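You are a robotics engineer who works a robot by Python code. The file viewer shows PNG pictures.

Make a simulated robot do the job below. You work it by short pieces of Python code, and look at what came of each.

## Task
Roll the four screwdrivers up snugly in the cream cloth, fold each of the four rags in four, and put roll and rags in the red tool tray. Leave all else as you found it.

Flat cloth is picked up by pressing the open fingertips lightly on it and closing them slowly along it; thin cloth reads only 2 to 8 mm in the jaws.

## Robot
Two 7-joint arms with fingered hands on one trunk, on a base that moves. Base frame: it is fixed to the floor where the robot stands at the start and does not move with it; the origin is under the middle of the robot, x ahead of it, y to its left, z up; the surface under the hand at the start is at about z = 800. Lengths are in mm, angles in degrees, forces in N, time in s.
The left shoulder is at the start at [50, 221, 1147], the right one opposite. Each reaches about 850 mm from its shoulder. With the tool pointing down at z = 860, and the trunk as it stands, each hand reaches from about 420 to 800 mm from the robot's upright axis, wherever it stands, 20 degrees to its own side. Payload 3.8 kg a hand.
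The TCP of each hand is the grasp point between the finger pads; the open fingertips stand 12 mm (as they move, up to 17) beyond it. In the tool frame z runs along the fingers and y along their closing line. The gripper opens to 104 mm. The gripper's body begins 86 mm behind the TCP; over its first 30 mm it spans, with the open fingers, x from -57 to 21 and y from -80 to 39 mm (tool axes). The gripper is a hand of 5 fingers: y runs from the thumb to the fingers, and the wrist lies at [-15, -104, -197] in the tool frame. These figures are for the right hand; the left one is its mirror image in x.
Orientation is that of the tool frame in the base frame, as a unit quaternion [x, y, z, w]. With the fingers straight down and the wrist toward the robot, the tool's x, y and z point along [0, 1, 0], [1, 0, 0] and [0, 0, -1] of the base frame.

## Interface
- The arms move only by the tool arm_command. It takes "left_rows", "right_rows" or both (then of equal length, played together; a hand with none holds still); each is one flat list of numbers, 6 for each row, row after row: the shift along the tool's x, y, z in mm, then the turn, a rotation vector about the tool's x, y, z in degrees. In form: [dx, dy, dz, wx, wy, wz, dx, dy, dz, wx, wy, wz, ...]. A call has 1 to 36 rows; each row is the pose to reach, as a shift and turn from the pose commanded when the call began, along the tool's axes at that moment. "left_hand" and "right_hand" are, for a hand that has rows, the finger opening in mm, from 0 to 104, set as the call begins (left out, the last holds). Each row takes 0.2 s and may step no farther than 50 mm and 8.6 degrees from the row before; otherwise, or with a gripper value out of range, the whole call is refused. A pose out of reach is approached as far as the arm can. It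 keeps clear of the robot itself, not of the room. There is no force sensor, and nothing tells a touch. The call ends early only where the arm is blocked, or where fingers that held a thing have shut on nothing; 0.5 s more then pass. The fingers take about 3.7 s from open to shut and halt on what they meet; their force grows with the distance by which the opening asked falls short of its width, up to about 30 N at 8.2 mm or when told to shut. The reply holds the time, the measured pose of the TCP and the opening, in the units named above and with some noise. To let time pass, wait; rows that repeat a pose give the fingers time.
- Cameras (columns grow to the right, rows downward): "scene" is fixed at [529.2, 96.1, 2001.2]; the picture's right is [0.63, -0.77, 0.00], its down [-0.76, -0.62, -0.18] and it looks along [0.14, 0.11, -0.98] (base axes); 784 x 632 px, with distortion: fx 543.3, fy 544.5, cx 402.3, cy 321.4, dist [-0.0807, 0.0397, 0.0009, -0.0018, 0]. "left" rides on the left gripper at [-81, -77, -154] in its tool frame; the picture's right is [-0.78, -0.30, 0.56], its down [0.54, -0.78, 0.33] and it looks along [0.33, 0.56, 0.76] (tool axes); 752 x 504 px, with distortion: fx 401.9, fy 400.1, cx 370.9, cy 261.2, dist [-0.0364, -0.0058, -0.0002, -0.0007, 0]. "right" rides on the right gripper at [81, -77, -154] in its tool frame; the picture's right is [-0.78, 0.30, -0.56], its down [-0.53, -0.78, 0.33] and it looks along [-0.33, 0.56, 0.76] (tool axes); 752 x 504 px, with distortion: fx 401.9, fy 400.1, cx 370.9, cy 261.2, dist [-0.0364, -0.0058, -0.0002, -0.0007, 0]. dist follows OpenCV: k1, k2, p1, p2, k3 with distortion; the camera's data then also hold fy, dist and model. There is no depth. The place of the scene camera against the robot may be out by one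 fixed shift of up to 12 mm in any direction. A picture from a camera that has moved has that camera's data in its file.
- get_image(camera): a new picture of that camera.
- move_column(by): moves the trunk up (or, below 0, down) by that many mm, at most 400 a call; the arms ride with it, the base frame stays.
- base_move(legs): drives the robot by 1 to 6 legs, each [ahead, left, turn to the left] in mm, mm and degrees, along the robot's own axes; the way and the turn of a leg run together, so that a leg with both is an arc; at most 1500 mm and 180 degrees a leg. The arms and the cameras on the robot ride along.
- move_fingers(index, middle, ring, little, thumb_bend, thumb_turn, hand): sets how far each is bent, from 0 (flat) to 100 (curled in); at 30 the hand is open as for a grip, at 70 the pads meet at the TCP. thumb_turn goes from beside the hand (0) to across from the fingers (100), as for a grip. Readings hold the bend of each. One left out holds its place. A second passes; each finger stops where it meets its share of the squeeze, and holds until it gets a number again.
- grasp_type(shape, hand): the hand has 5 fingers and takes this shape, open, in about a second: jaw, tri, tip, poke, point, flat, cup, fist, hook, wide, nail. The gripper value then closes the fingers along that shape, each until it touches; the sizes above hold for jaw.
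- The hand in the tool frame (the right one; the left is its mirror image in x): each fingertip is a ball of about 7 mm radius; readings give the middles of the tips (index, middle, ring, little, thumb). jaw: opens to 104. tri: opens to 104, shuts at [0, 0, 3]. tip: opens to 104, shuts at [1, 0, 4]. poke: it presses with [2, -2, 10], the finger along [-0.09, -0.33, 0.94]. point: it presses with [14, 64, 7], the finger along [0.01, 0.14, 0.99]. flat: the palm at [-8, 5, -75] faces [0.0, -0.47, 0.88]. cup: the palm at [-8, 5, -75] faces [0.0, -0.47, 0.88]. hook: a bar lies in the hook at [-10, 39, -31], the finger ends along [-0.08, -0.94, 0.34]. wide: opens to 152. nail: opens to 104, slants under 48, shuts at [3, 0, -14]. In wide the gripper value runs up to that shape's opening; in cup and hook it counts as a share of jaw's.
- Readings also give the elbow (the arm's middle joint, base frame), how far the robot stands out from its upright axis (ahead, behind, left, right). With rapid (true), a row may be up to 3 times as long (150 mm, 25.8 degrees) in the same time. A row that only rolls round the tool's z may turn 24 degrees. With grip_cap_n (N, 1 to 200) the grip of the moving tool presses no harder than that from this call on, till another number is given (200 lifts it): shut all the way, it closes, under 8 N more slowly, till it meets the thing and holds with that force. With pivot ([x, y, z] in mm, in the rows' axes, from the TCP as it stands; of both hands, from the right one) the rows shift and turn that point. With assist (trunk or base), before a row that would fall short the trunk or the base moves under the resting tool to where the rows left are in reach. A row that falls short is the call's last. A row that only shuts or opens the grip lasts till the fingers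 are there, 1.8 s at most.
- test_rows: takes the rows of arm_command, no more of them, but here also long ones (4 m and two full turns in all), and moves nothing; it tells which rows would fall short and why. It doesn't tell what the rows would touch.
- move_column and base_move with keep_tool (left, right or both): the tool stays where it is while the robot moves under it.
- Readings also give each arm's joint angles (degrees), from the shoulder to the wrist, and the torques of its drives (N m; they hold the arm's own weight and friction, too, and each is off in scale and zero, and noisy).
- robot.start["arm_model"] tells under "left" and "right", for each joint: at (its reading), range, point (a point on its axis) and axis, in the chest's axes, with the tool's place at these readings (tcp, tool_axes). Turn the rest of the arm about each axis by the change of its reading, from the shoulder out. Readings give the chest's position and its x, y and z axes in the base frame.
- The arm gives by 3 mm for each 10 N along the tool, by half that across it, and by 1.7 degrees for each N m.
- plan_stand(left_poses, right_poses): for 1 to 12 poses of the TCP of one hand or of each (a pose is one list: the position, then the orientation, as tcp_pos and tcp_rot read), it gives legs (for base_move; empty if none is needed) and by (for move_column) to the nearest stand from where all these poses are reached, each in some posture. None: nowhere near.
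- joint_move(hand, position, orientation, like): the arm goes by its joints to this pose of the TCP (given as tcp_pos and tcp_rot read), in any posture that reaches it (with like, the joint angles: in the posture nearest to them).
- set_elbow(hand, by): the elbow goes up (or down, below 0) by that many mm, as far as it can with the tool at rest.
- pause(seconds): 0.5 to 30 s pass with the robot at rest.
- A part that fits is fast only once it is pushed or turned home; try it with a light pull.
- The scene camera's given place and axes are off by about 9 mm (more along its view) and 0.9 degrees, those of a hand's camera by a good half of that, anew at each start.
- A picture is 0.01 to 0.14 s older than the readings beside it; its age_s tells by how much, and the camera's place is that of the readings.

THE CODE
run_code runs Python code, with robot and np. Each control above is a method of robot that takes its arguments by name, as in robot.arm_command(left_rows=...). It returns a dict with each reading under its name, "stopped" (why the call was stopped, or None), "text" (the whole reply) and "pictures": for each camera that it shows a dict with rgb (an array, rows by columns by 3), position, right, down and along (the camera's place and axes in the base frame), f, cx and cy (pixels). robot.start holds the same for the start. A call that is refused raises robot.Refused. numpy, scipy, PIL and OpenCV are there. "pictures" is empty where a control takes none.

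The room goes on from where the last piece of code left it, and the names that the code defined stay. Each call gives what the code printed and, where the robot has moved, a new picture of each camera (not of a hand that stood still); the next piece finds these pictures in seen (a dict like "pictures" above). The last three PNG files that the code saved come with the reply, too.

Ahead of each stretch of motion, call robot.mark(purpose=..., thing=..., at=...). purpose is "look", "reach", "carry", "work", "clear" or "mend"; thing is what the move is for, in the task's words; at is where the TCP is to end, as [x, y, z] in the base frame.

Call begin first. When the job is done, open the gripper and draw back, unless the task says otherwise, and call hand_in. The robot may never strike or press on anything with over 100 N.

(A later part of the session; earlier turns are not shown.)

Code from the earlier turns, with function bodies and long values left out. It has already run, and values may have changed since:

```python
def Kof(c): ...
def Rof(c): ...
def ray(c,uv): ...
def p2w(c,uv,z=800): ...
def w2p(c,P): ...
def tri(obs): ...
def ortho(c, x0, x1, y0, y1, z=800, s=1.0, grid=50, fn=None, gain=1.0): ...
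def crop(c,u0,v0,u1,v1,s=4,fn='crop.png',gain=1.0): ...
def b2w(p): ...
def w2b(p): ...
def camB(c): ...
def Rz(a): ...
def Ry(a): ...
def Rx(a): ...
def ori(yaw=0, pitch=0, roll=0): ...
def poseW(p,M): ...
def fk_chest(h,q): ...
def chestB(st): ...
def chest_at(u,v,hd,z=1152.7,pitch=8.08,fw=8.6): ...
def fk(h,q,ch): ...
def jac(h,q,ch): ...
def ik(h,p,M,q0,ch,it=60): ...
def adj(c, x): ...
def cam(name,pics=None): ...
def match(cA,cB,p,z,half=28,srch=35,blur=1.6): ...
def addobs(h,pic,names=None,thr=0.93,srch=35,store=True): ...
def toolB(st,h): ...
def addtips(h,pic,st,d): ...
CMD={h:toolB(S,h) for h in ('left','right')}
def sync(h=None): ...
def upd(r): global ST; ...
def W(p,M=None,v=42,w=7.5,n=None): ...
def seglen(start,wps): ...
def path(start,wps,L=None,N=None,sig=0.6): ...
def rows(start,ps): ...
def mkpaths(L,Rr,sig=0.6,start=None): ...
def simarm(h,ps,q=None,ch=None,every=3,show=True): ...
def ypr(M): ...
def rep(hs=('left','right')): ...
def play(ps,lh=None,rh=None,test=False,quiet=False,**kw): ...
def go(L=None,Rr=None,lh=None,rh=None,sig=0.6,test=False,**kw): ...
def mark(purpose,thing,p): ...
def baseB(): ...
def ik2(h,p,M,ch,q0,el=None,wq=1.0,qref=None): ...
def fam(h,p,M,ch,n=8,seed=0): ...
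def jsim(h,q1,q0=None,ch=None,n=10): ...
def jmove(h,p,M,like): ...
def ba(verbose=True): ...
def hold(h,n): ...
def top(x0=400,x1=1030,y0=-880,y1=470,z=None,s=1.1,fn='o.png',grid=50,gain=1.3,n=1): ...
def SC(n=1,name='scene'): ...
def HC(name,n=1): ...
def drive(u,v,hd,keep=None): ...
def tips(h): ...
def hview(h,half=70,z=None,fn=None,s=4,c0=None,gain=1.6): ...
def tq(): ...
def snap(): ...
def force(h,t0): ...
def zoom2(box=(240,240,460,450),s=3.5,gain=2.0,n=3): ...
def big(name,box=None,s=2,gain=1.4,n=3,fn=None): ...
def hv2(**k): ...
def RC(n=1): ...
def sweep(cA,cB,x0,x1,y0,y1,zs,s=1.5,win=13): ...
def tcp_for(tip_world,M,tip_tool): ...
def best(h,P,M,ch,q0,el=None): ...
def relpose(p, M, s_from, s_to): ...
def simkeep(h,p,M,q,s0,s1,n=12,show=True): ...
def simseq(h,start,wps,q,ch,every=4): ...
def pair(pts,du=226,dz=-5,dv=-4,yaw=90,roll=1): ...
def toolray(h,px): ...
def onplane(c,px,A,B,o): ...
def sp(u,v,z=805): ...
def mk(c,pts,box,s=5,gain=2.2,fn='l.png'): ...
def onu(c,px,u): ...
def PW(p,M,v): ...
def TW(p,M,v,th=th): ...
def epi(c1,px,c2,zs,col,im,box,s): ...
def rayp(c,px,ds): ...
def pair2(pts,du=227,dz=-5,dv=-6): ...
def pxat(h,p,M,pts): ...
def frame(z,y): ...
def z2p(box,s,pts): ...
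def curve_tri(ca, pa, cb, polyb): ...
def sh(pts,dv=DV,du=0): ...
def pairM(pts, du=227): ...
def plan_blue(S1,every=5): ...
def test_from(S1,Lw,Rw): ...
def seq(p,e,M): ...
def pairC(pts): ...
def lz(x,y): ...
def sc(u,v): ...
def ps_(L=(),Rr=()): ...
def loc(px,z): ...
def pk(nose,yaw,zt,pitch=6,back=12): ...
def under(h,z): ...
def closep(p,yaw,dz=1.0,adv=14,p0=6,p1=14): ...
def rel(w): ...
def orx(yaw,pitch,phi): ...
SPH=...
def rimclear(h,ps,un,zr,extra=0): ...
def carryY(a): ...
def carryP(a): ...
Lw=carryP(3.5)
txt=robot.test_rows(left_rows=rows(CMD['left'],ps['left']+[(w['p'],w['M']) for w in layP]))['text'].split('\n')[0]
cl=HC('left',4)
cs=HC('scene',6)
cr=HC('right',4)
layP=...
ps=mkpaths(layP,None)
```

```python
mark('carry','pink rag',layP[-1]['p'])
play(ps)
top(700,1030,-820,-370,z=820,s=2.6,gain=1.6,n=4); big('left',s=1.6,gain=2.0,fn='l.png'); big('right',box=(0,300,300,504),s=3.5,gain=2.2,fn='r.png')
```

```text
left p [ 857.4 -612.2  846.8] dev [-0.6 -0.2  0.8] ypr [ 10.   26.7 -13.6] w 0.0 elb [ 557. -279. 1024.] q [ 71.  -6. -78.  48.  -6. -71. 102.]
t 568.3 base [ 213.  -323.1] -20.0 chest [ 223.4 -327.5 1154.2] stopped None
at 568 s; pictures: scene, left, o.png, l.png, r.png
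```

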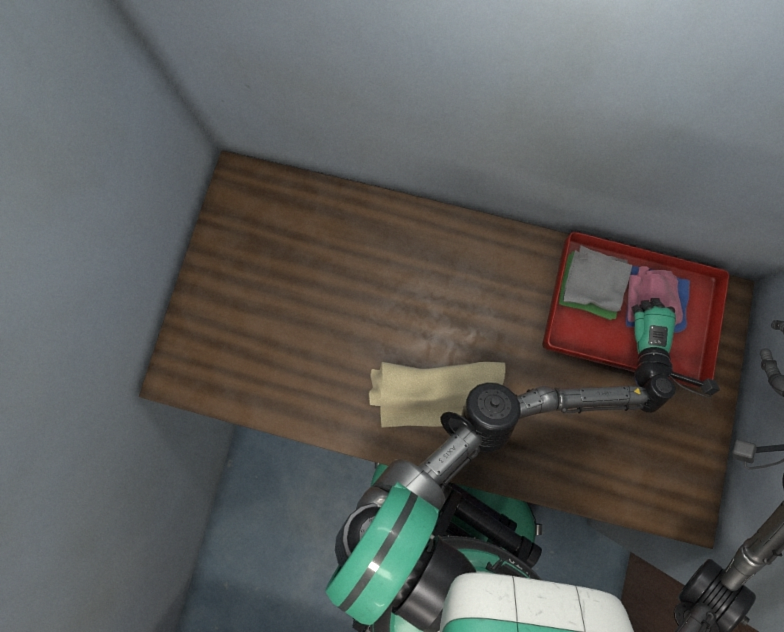

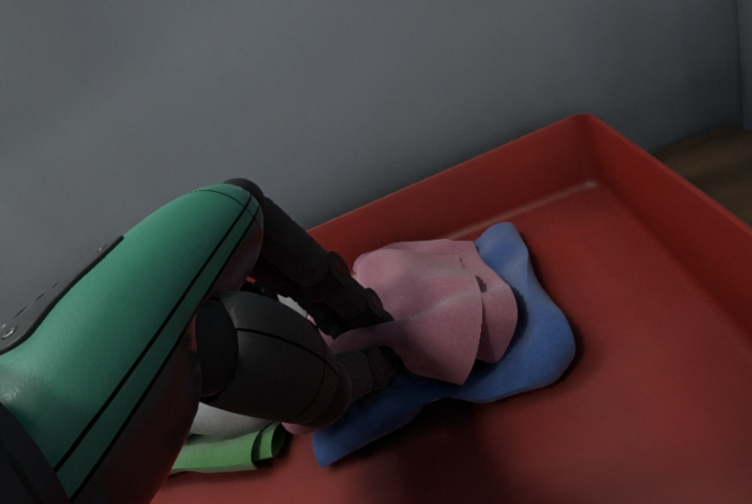

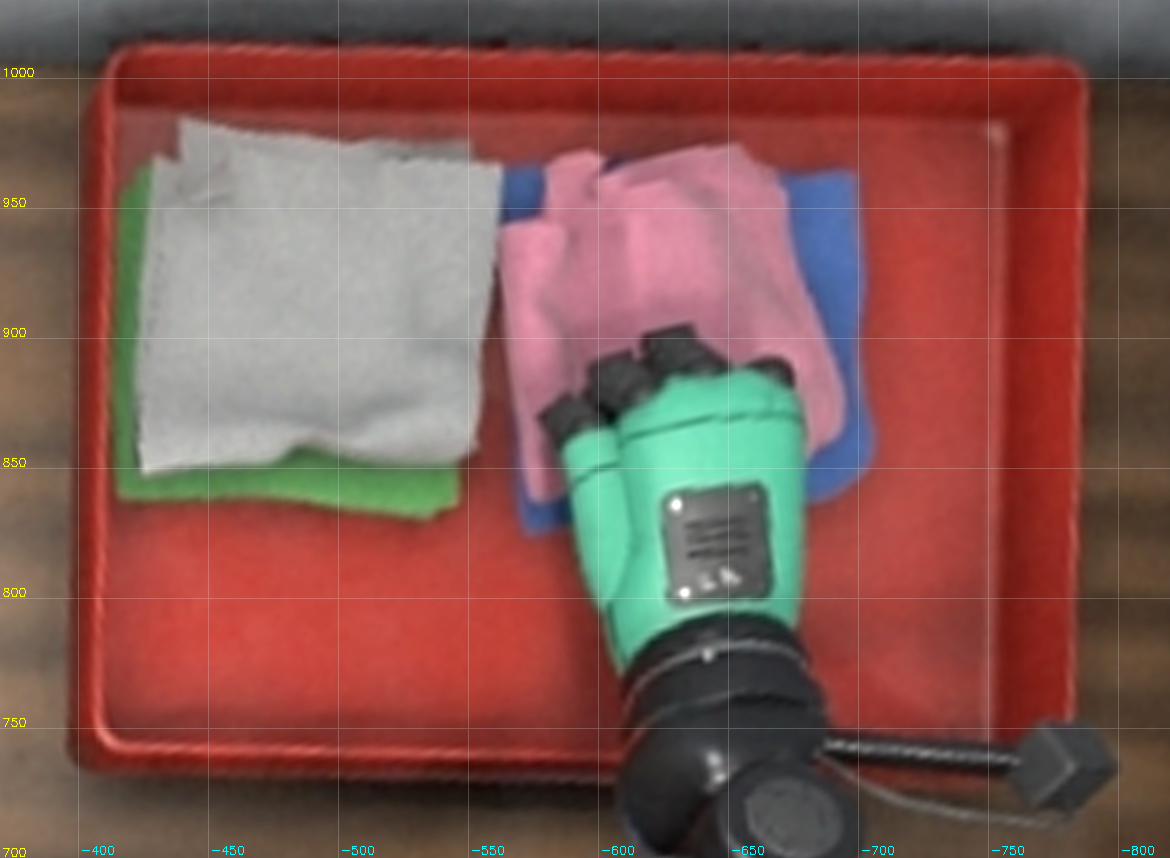

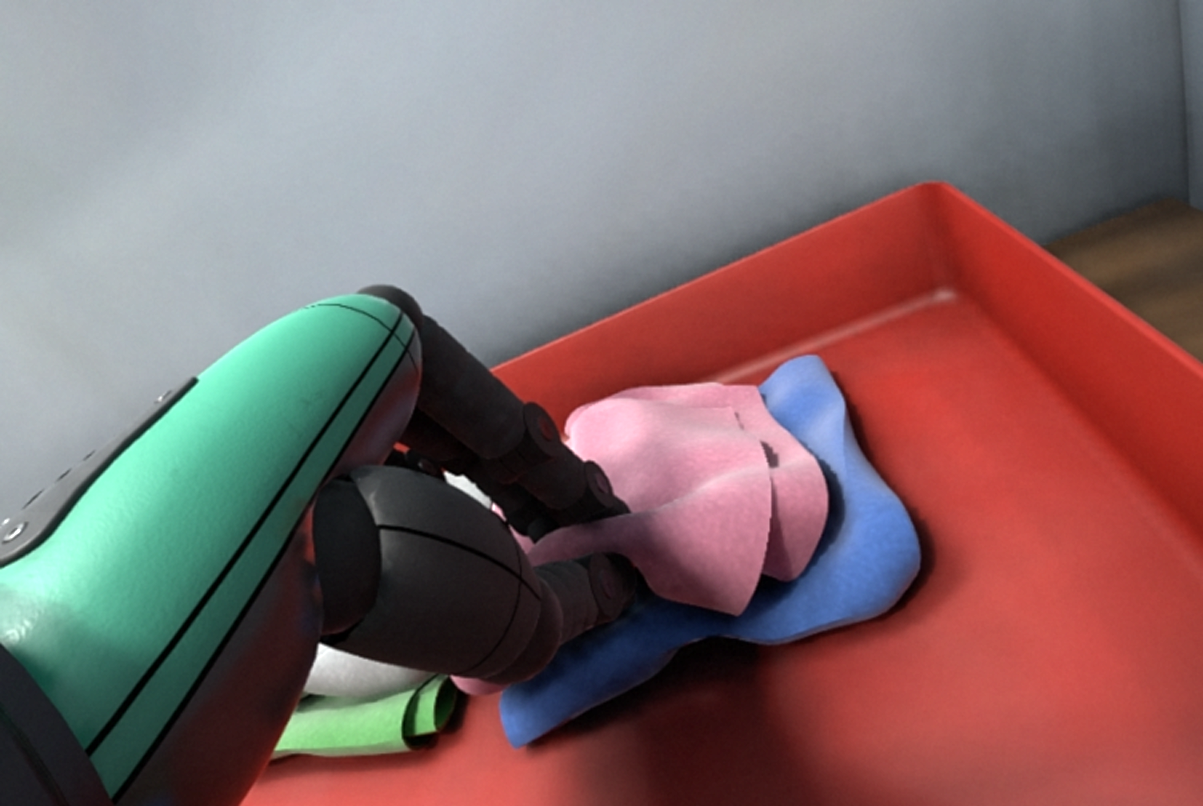

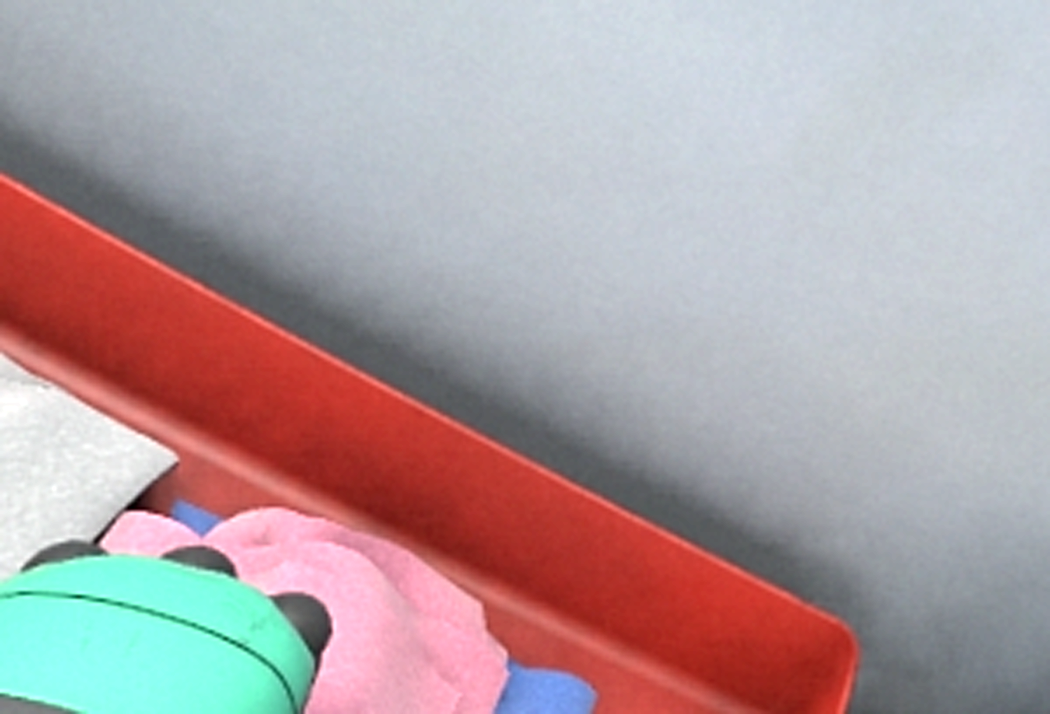

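```python
Lw=[W((857,-612,845),orx(3,28,-10),n=1.5),W((851,-612,847),orx(1,28,-7),n=2.5),W((842,-612,851),orx(0,27,-6),n=3),W((833,-608,882),orx(-3,26,-4),n=2),W((800,-560,925),ori(-18,20,0),v=30)]
ps=mkpaths(Lw,None); print(rimclear('left',ps['left'],731,855,18)); play(ps,test=True)
mark('clear','pink rag',Lw[-1]['p'])
play(ps,lh=36)
top(780,1030,-770,-520,z=820,s=4,gain=1.5,n=8); big('left',box=(330,100,700,400),s=3.2,gain=1.9,fn='l.png',n=5); big('right',box=(0,380,220,504),s=5,gain=1.9,fn='r.png',n=5)
```

```text
[32. 32. 32. 32. 32. 32. 31. 32. 40. 52. 59. 71. 80.]
13 rows: every row is in reach
left fingertips at the last pose, as now bent (base frame): [[967.0, -171.0, 923.0], [964.0, -155.0, 923.0], [958.0, -138.0, 926.0], [954.0, -124.0, 939.0], [952.0, -166.0, 919.0]]
left p [ 799.6 -559.9  925.7] dev [-0.4  0.1  0.7] ypr [-17.9  20.1  -0.1] w 36.5 elb [ 616. -166. 1066.] q [ 80.  18. -81.  90.  18. -76.  77.]
t 571.4 base [ 213.  -323.1] -20.0 chest [ 223.8 -327.8 1153.5] stopped None
at 571 s; pictures: scene, left, o.png, l.png, r.png
```

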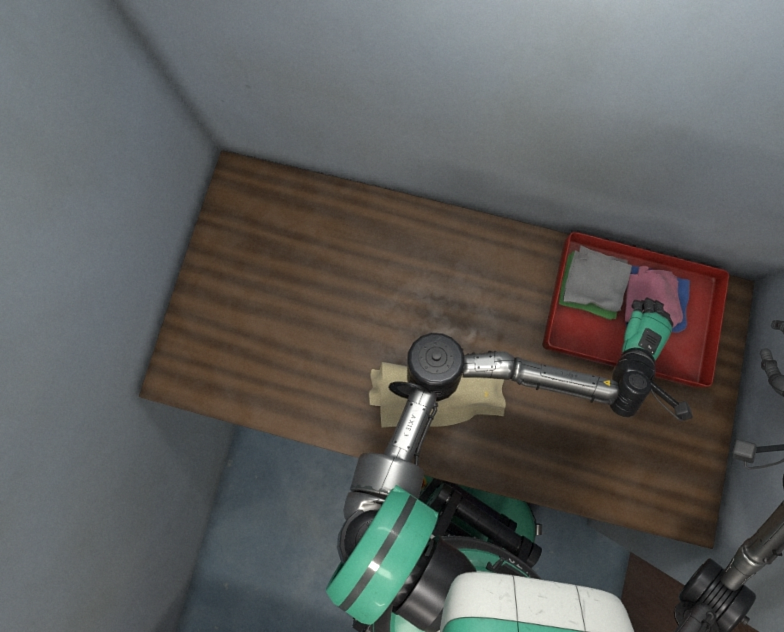

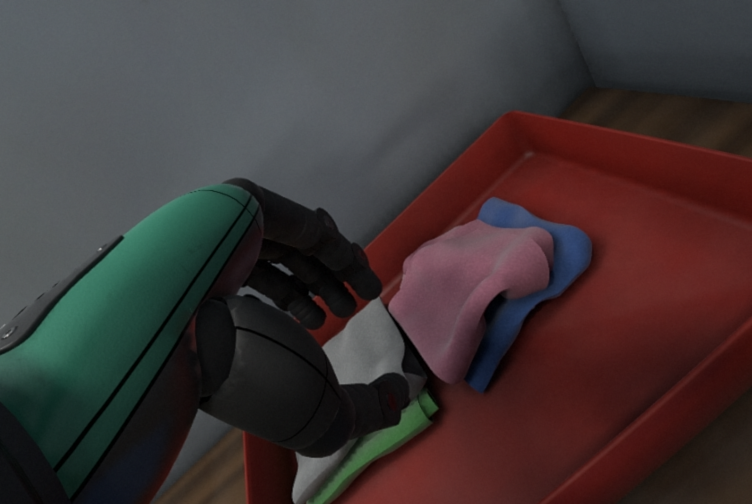

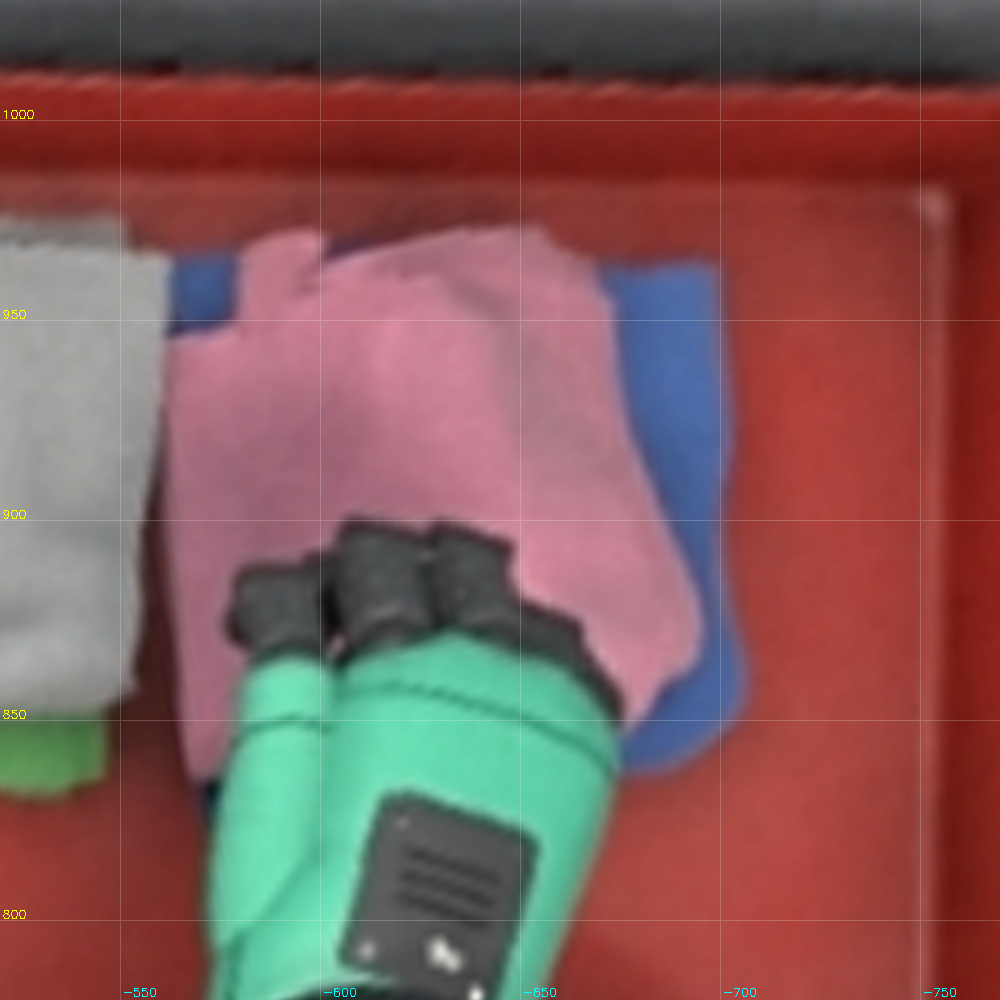

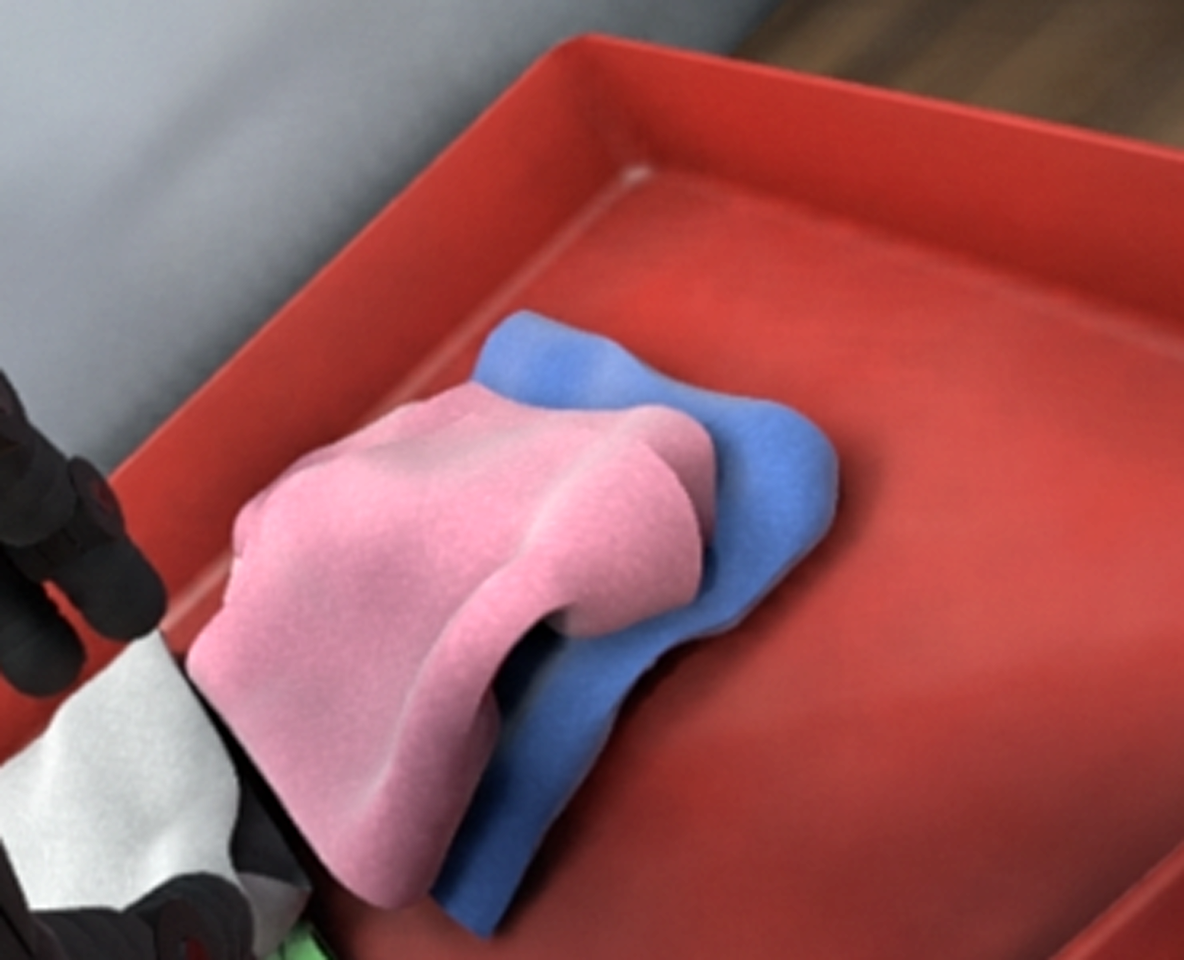

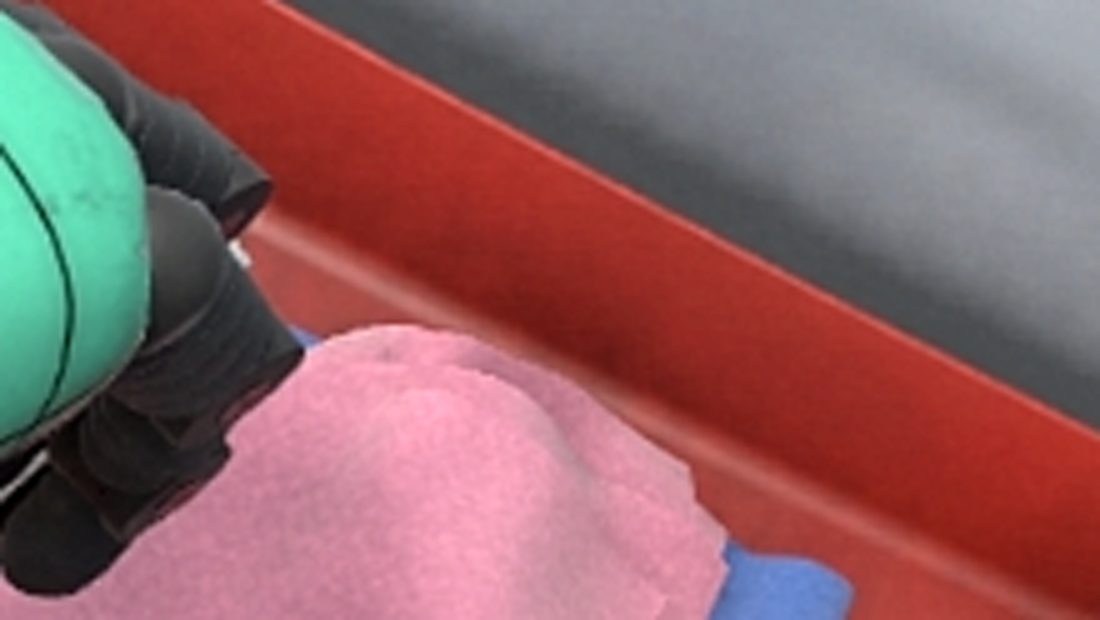

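```python
cl=HC('left',4); cr=HC('right',4); cs=HC('scene',6); cl_p,cr_p,cs_p=cl,cr,cs
SR=np.array([150,-315,-8.]); S0=baseB(); chR=chest_at(*SR)
gL=np.array([580,-116,812.]); gR=np.array([622,-268,808.])
hL=relpose(gL+[0,0,75],ori(0,2,0),SR,S0); hR=relpose(gR+[0,0,75],ori(32,2,0),SR,S0); print(hL[0],ypr(hL[1]),hR[0],ypr(hR[1]))
Lw=[W((760,-440,935),ori(-20,15,0),v=44),W((700,-290,925),ori(-16,7,0),v=44),W(hL[0]+[0,0,10],hL[1],v=36)]
ps=mkpaths(Lw,None); qL=simarm('left',ps['left'],every=2)
print('at R')
def midpose(u,v,z,yaw,pitch,toe=16,d=158.):
    e=np.array([-np.sin(np.radians(yaw)),np.cos(np.radians(yaw)),0])*d/2; Q=Rz(yaw)@Ry(-(pitch-2))
    return (np.array([u,v,z])+e,Q@ori(-toe,2,0)),(np.array([u,v,z])-e,Q@ori(toe,2,0))
seqR=[(601,-192,810,16,2),(605,-195,900,16,4),(700,-380,925,8,10),(840,-560,915,0,20),(850,-570,865,0,20),(806,-570,822,0,6),(806,-570,920,0,6)]
qq=simseq('left',(gL+[0,0,85],ori(0,2,0)),[W(*midpose(*s)[0]) for s in seqR],qL,chR,3)
print(ypr(midpose(850,-570,865,0,20)[0][1]))
```

```text
[ 675.4 -218.3  887. ] [-11.9   2.    0. ] [ 685.1 -375.7  883. ] [20.1  2.   0. ]
left 0 [ 792.3 -536.9  926.9] q [ 80.  23. -80.  96.  20. -78.  77.] err 0.0 0.0 elb [ 618. -143. 1066.] wr [ 642. -471. 1079.]
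left 2 [ 765.9 -458.3  933. ] q [ 78.  38. -78. 113.  25. -80.  75.] err 0.0 0.0 elb [ 611.  -65. 1071.] wr [ 626. -393. 1095.]
left 4 [ 735.2 -378.   930.9] q [ 76.  54. -76. 127.  31. -81.  75.] err 0.0 0.0 elb [ 584.    9. 1082.] wr [ 605. -319. 1103.]
left 6 [ 704.1 -299.5  924.1] q [ 74.  70. -74. 138.  37. -77.  75.] err 0.0 0.0 elb [ 536.   77. 1105.] wr [ 584. -249. 1106.]
left 8 [ 681.5 -236.   903.9] q [ 76.  84. -79. 142.  43. -71.  74.] err 6.0 1.5 elb [ 490.  116. 1130.] wr [ 583. -198. 1097.]
left 9 [ 675.4 -218.3  897. ] q [ 80.  87. -84. 142.  45. -69.  72.] err 8.8 2.2 elb [ 476.  124. 1137.] wr [ 585. -183. 1093.]
at R
left 0 [ 579.8 -116.   874. ] q [ 78.  87. -88. 142.  38. -67.  76.] err 4.4 1.0 elb [ 313.  178. 1132.] wr [ 476. -101. 1068.]
left 3 [ 582.  -118.6  864.5] q [ 77.  85. -89. 140.  35. -66.  77.] err 8.4 1.8 elb [ 321.  175. 1128.] wr [ 481. -104. 1056.]
left 4 [ 589.3 -129.8  894.3] q [ 83.  82. -88. 140.  41. -70.  75.] err 10.3 2.4 elb [ 334.  170. 1130.] wr [ 489. -116. 1086.]
left 6 [ 626.4 -193.6  910.2] q [ 84.  68. -87. 136.  37. -77.  79.] err 0.0 0.0 elb [ 396.  136. 1117.] wr [ 502. -175. 1095.]
left 9 [ 688.2 -297.6  923.3] q [ 87.  45. -86. 118.  35. -80.  77.] err 0.2 0.0 elb [ 476.   49. 1105.] wr [ 554. -271. 1101.]
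left 12 [ 764.8 -391.8  920. ] q [ 88.  25. -88.  93.  31. -71.  72.] err 0.2 0.0 elb [ 512.  -45. 1100.] wr [ 618. -356. 1085.]
left 15 [ 837.4 -477.7  903.4] q [ 87.   4. -89.  60.  28. -56.  66.] err 0.2 0.0 elb [ 512. -152. 1093.] wr [ 680. -433. 1057.]
left 18 [ 812.5 -491.   836.4] q [ 83.  -2. -88.  49.  38. -54.  58.] err 0.0 0.0 elb [ 500. -182. 1071.] wr [ 690. -446. 1018.]
left 21 [ 806. -491.  920.] q [ 90.   1. -83.  55.  45. -63.  54.] err 0.0 0.0 elb [ 511. -169. 1108.] wr [ 690. -446. 1106.]
[-17.   19.3   5.2]
at 571 s; pictures: none, as the robot has not moved
```

```python
SR=np.array([130,-355,-8.]); chR=chest_at(*SR)
hL=relpose(gL+[0,0,90],ori(0,2,0),SR,S0); hR=relpose(gR+[0,0,95],ori(32,2,0),SR,S0); print(hL[0],ypr(hL[1]),hR[0],ypr(hR[1]))
def handgap(ps):
    out=[]
    n=len(next(iter(ps.values())))
    for i in range(n):
        a=ps['left'][i] if 'left' in ps else CMD['left']; b=ps['right'][i] if 'right' in ps else CMD['right']
        S=SPH+[((0,0,0),10),((-10,35,-50),25),((-45,30,-40),15)]
        A=[(a[0]+a[1]@(np.array(c)*[-1,1,1]),r) for c,r in S]; B=[(b[0]+b[1]@np.array(c),r) for c,r in S]
        out.append(min(np.linalg.norm(p-q)-r1-r2 for p,r1 in A for q,r2 in B))
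    return np.round(out)
Lw=[W((770,-430,935),ori(-19,15,0),v=44),W((722,-270,925),ori(-15,7,0),v=44),W(hL[0],hL[1],v=36)]
Rw=[W((810,-660,1090),ori(4,32,0),v=44),W((872,-638,970),ori(1,17,0),v=44),W((892,-628,905),ori(0,10,0),v=36)]
ps=mkpaths(Lw,Rw); qL=simarm('left',ps['left'],every=3); qR=simarm('right',ps['right'],every=3); print(handgap(ps)); play(ps,test=True)
```

```text
[ 703.3 -183.3  902. ] [-11.9   2.    0. ] [ 712.9 -340.7  903. ] [20.1  2.   0. ]
left 0 [ 794.7 -537.2  926.8] q [ 80.  23. -80.  95.  20. -77.  77.] err 0.0 0.0 elb [ 618. -144. 1066.] wr [ 644. -472. 1079.]
left 3 [ 766.6 -419.8  933.6] q [ 78.  45. -77. 118.  28. -79.  74.] err 0.0 0.0 elb [ 601.  -30. 1076.] wr [ 629. -358. 1099.]
left 6 [ 731.5 -301.4  926.8] q [ 75.  69. -74. 134.  37. -75.  73.] err 0.0 0.0 elb [ 541.   72. 1104.] wr [ 608. -251. 1106.]
left 9 [ 707.2 -201.4  906.8] q [ 71.  91. -75. 140.  45. -64.  69.] err 0.0 0.0 elb [ 459.  133. 1145.] wr [ 598. -162. 1098.]
left 10 [ 703.3 -183.3  902. ] q [ 71.  95. -75. 141.  46. -61.  67.] err 0.0 0.0 elb [ 443.  140. 1153.] wr [ 598. -146. 1096.]
right 0 [ 778.7 -669.9 1143.6] q [ 57.  26. -17. 104.  40. -65.   7.] err 0.0 0.0 elb [ 351. -737.  995.] wr [ 576. -702. 1233.]
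right 3 [ 814.5 -658.4 1081. ] q [ 59.  22. -23.  95.  36. -64.   7.] err 0.0 0.0 elb [ 368. -720.  994.] wr [ 625. -686. 1197.]
right 6 [ 859.7 -642.3  993.5] q [ 62.  14. -30.  77.  31. -63.   7.] err 0.1 0.0 elb [ 398. -689. 1002.] wr [ 695. -662. 1143.]
right 9 [ 887.8 -630.1  918.6] q [ 67.   7. -34.  58.  29. -59.   5.] err 0.0 0.0 elb [ 425. -657. 1018.] wr [ 746. -646. 1091.]
right 10 [ 892. -628.  905.] q [ 68.   5. -34.  53.  29. -58.   5.] err 0.0 0.0 elb [ 431. -650. 1022.] wr [ 755. -643. 1081.]
[123. 113. 113. 123. 142. 169. 201. 234. 263. 290. 306.]
11 rows: every row is in reach
left fingertips at the last pose, as now bent (base frame): [[740.0, 134.0, 899.0], [736.0, 150.0, 899.0], [733.0, 167.0, 903.0], [730.0, 182.0, 915.0], [689.0, 128.0, 898.0]]
right fingertips at the last pose, as now bent (base frame): [[1094.0, -172.0, 906.0], [1101.0, -187.0, 906.0], [1108.0, -202.0, 910.0], [1114.0, -216.0, 922.0], [1051.0, -199.0, 898.0]]
at 571 s; pictures: scene
```

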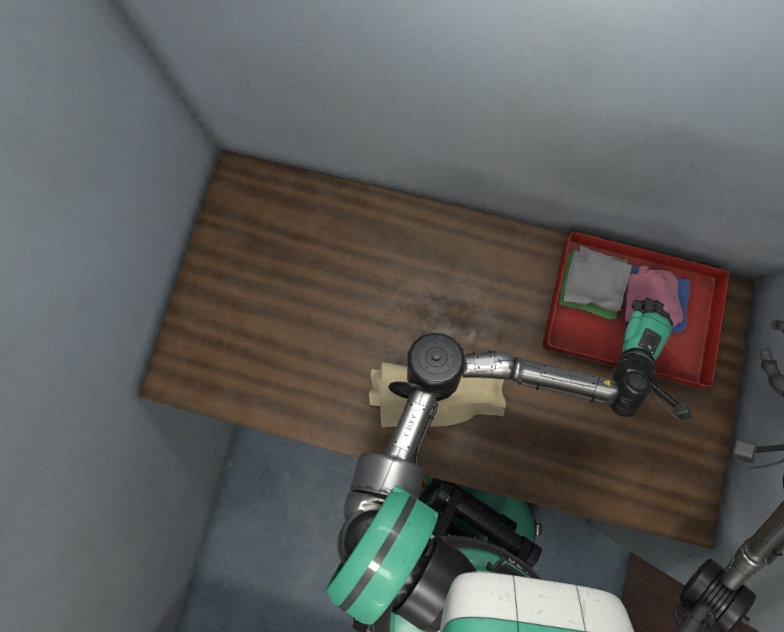

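```python
Lw[-1]=W(hL[0]+[8,0,-4],hL[1],v=36)
mark('reach','pink rag',Rw[-1]['p'])
go(Lw,Rw,lh=104,rh=56)
cr=HC('right',6); cs=HC('scene',8)
ortho(cs,780,1030,-770,-520,z=820,s=4,gain=1.5,fn='o.png'); mk(cr,[],(100,200,460,504),s=3.2,gain=2.2,fn='r.png');
```

```text
left p [ 711.  -182.9  898. ] dev [-0.3  0.4 -0. ] ypr [-12.1   2.    0. ] w 103.5 elb [ 448.  139. 1151.] q [ 68.  94. -72. 139.  46. -60.  67.]
right p [ 891.2 -627.5  905.1] dev [-0.8  0.5  0.1] ypr [-0.  10.1  0.2] w 54.5 elb [ 429. -657. 1025.] q [ 69.   7. -38.  54.  32. -57.   6.]
t 574.1 base [ 213.  -323.1] -20.0 chest [ 224.  -327.4 1153.4] stopped None
at 574 s; pictures: scene, right, left, o.png, r.png
```

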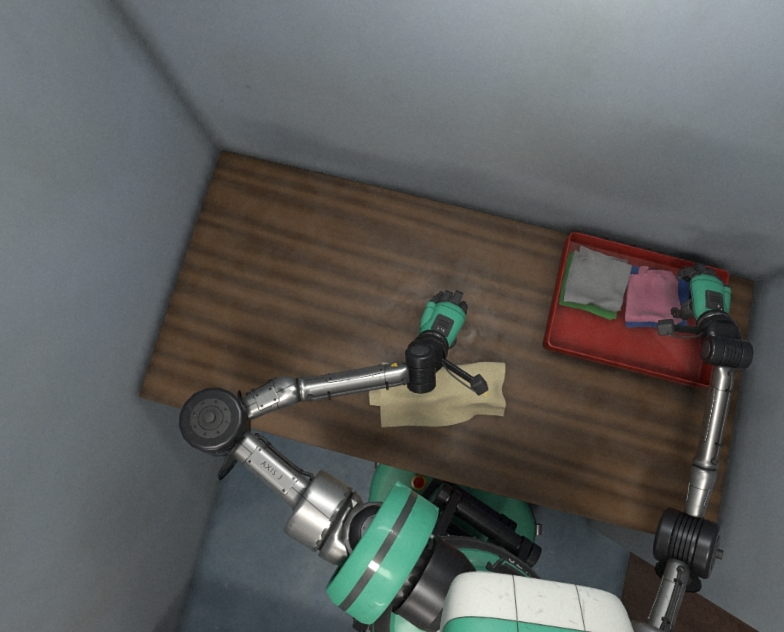

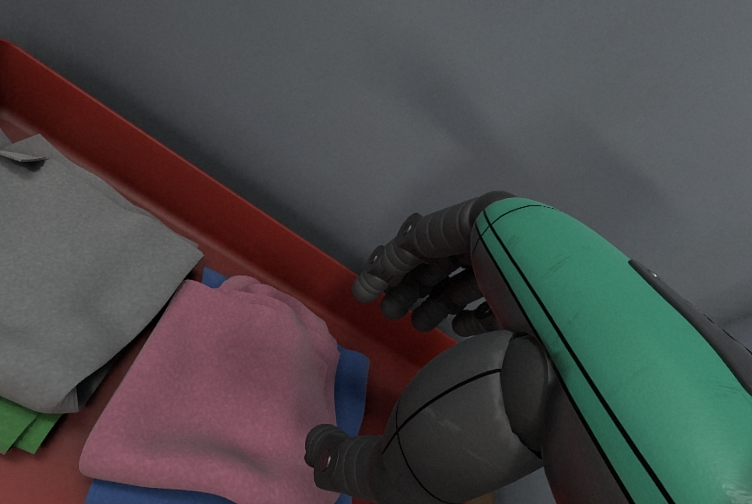

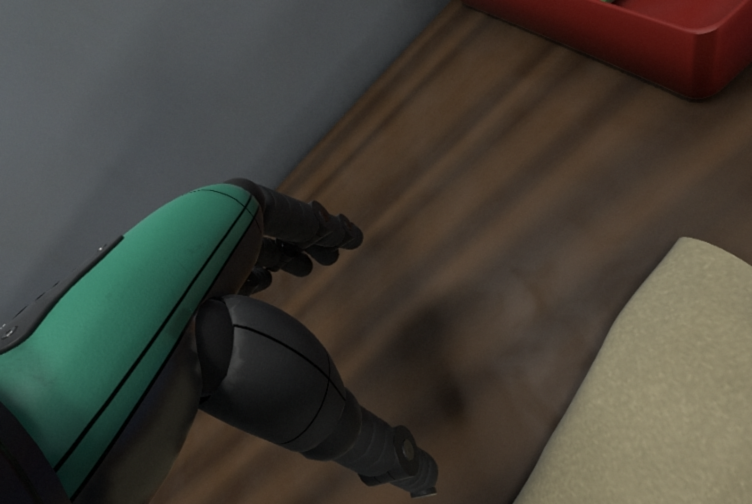

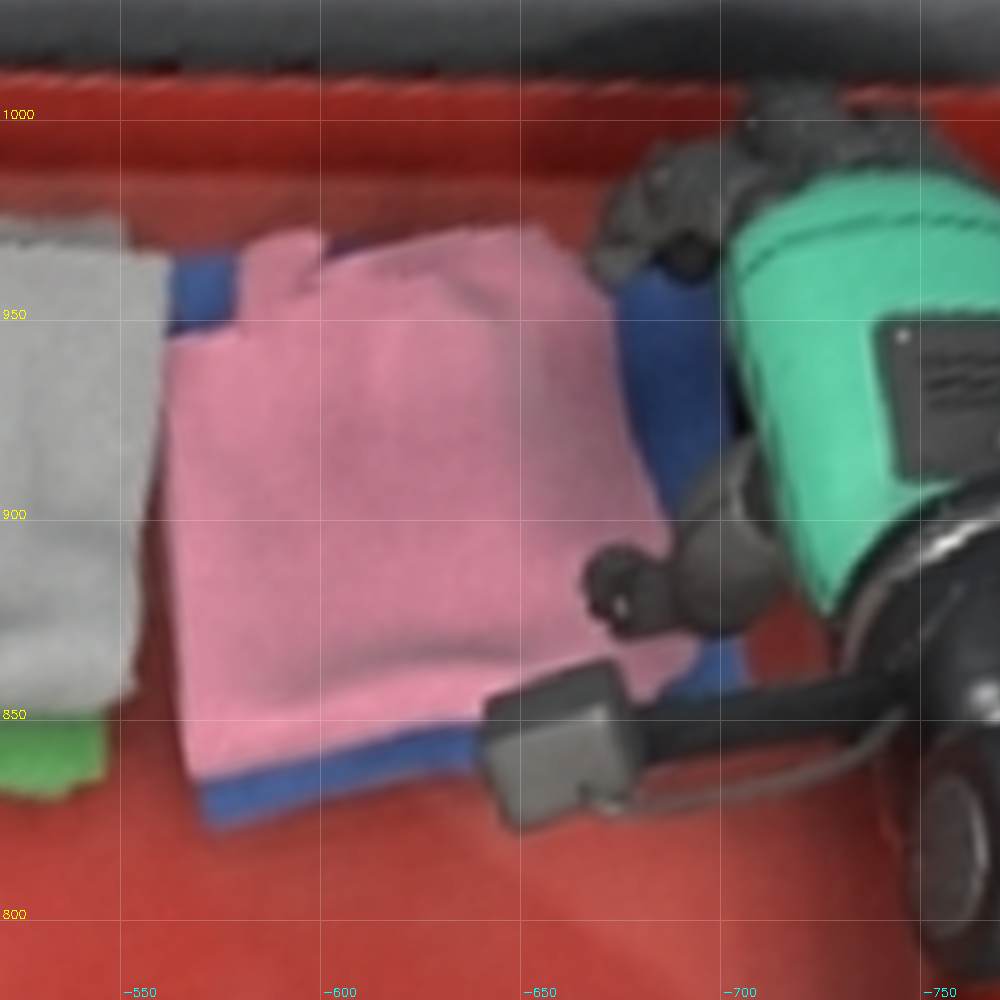

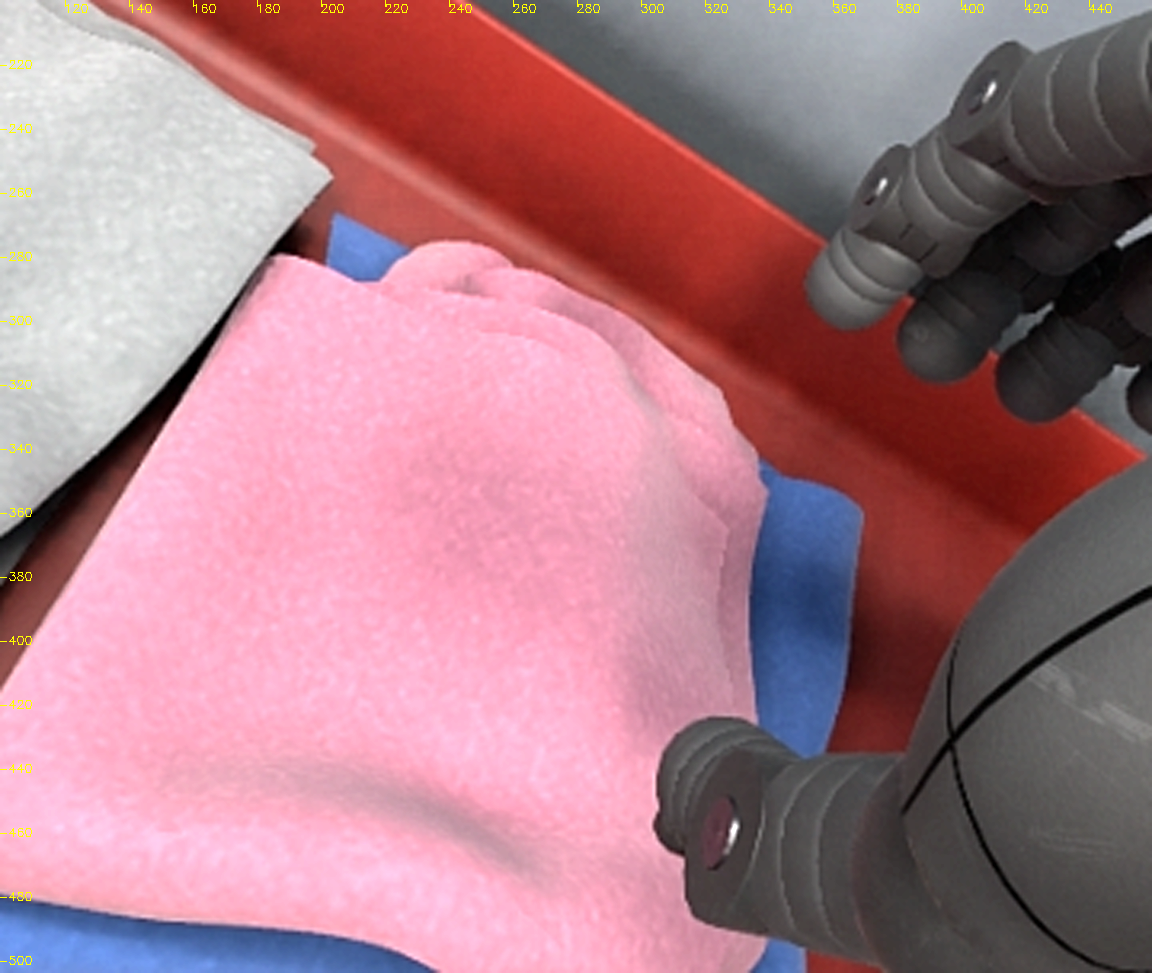

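```python
print(tri([(cr,np.array((245,275.))),(cr_p,np.array((80,445.)))]),tri([(cr,np.array((285,307.))),(cr_p,np.array((99,455.)))]),tri([(cr,np.array((334,352.))),(cr_p,np.array((145,494.)))]),tri([(cr,np.array((204,266.))),(cr_p,np.array((57,445.)))]),sep='\n')
print(tri([(cr,np.array((183,280.))),(cl_p,np.array((388,305.)))]),tri([(cr,np.array((82,470.))),(cl_p,np.array((450,383.)))]))
for z in (825,835,845): print(z,p2w(cr,np.array([(245,275),(285,307),(200,490),(260,480)],float),z).round().tolist())
mk(cr,[],(0,110,130,230),s=8,gain=2.0,fn='r.png');
```

```text
(array([ 974. , -581.2,  795. ]), [array([-2. ,  1.3]), array([ 1.6, -1.1])])
(array([ 933. , -604.2,  844.7]), [array([-2.7,  2.1]), array([ 2. , -1.6])])
(array([ 954.3, -666.7,  796.1]), [array([-1.4,  1.3]), array([ 1.2, -1.1])])
(array([ 999.8, -556.3,  744. ]), [array([ 1.1, -0.3]), array([-0.9,  0.3])])
(array([ 928.2, -552.4,  828.9]), [array([6.4, 1.4]), array([-2. ,  3.5])]) (array([ 827. , -558.5,  827.9]), [array([1.5, 0.1]), array([-0.4,  0.7])])
825 [[954.0, -578.0, 825.0], [949.0, -611.0, 825.0], [836.0, -608.0, 825.0], [850.0, -634.0, 825.0]]
835 [[947.0, -577.0, 835.0], [942.0, -608.0, 835.0], [834.0, -605.0, 835.0], [847.0, -630.0, 835.0]]
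845 [[940.0, -576.0, 845.0], [935.0, -605.0, 845.0], [833.0, -602.0, 845.0], [845.0, -626.0, 845.0]]
at 574 s; pictures: r.png
```

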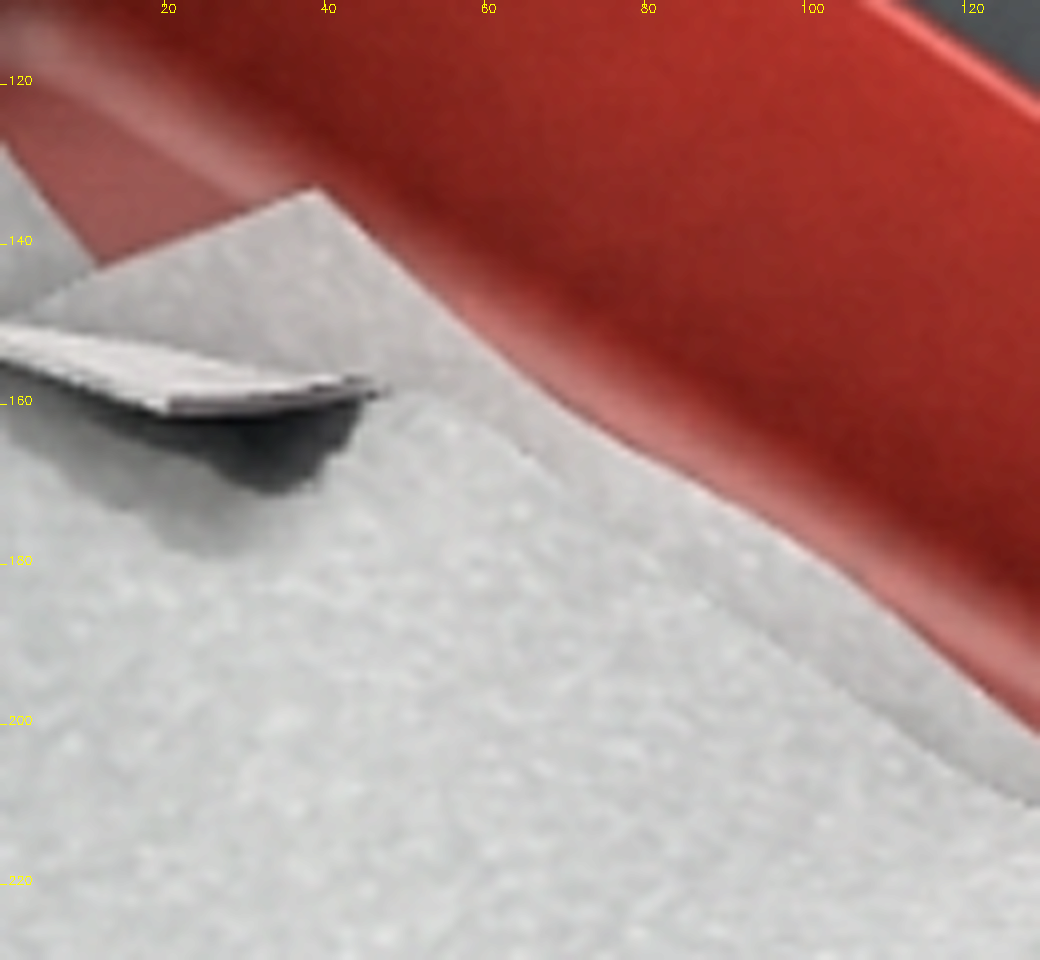

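```python
Rw=[W((886,-599,868),ori(0,5,0),v=24),W((885,-598,846),ori(0,3,0),v=10),W((885,-598,826),ori(0,3,0),v=5)]
ps=mkpaths(None,Rw); play(ps,test=True)
t0=snap(); mark('work','pink rag',Rw[-1]['p'])
play(ps); print(force('right',t0))
cr=HC('right',5); cs=HC('scene',8)
ortho(cs,780,1030,-770,-520,z=820,s=4,gain=1.5,fn='o.png'); mk(cr,[],(100,140,500,484),s=3,gain=2.2,fn='r.png');
```

```text
10 rows: every row is in reach
right fingertips at the last pose, as now bent (base frame): [[1084.0, -144.0, 824.0], [1091.0, -159.0, 824.0], [1099.0, -173.0, 828.0], [1107.0, -187.0, 841.0], [1022.0, -179.0, 822.0]]
right p [ 884.6 -597.9  826.8] dev [-0.4  0.1  0.8] ypr [-0.   3.1  0.2] w 54.5 elb [ 440. -624. 1023.] q [ 68.   0. -40.  41.  31. -54.   6.]
t 576.4 base [ 213.  -323.1] -20.0 chest [ 223.8 -327.4 1153.4] stopped None
[-0.1 -1.2  0.8]
at 576 s; pictures: scene, right, o.png, r.png
```

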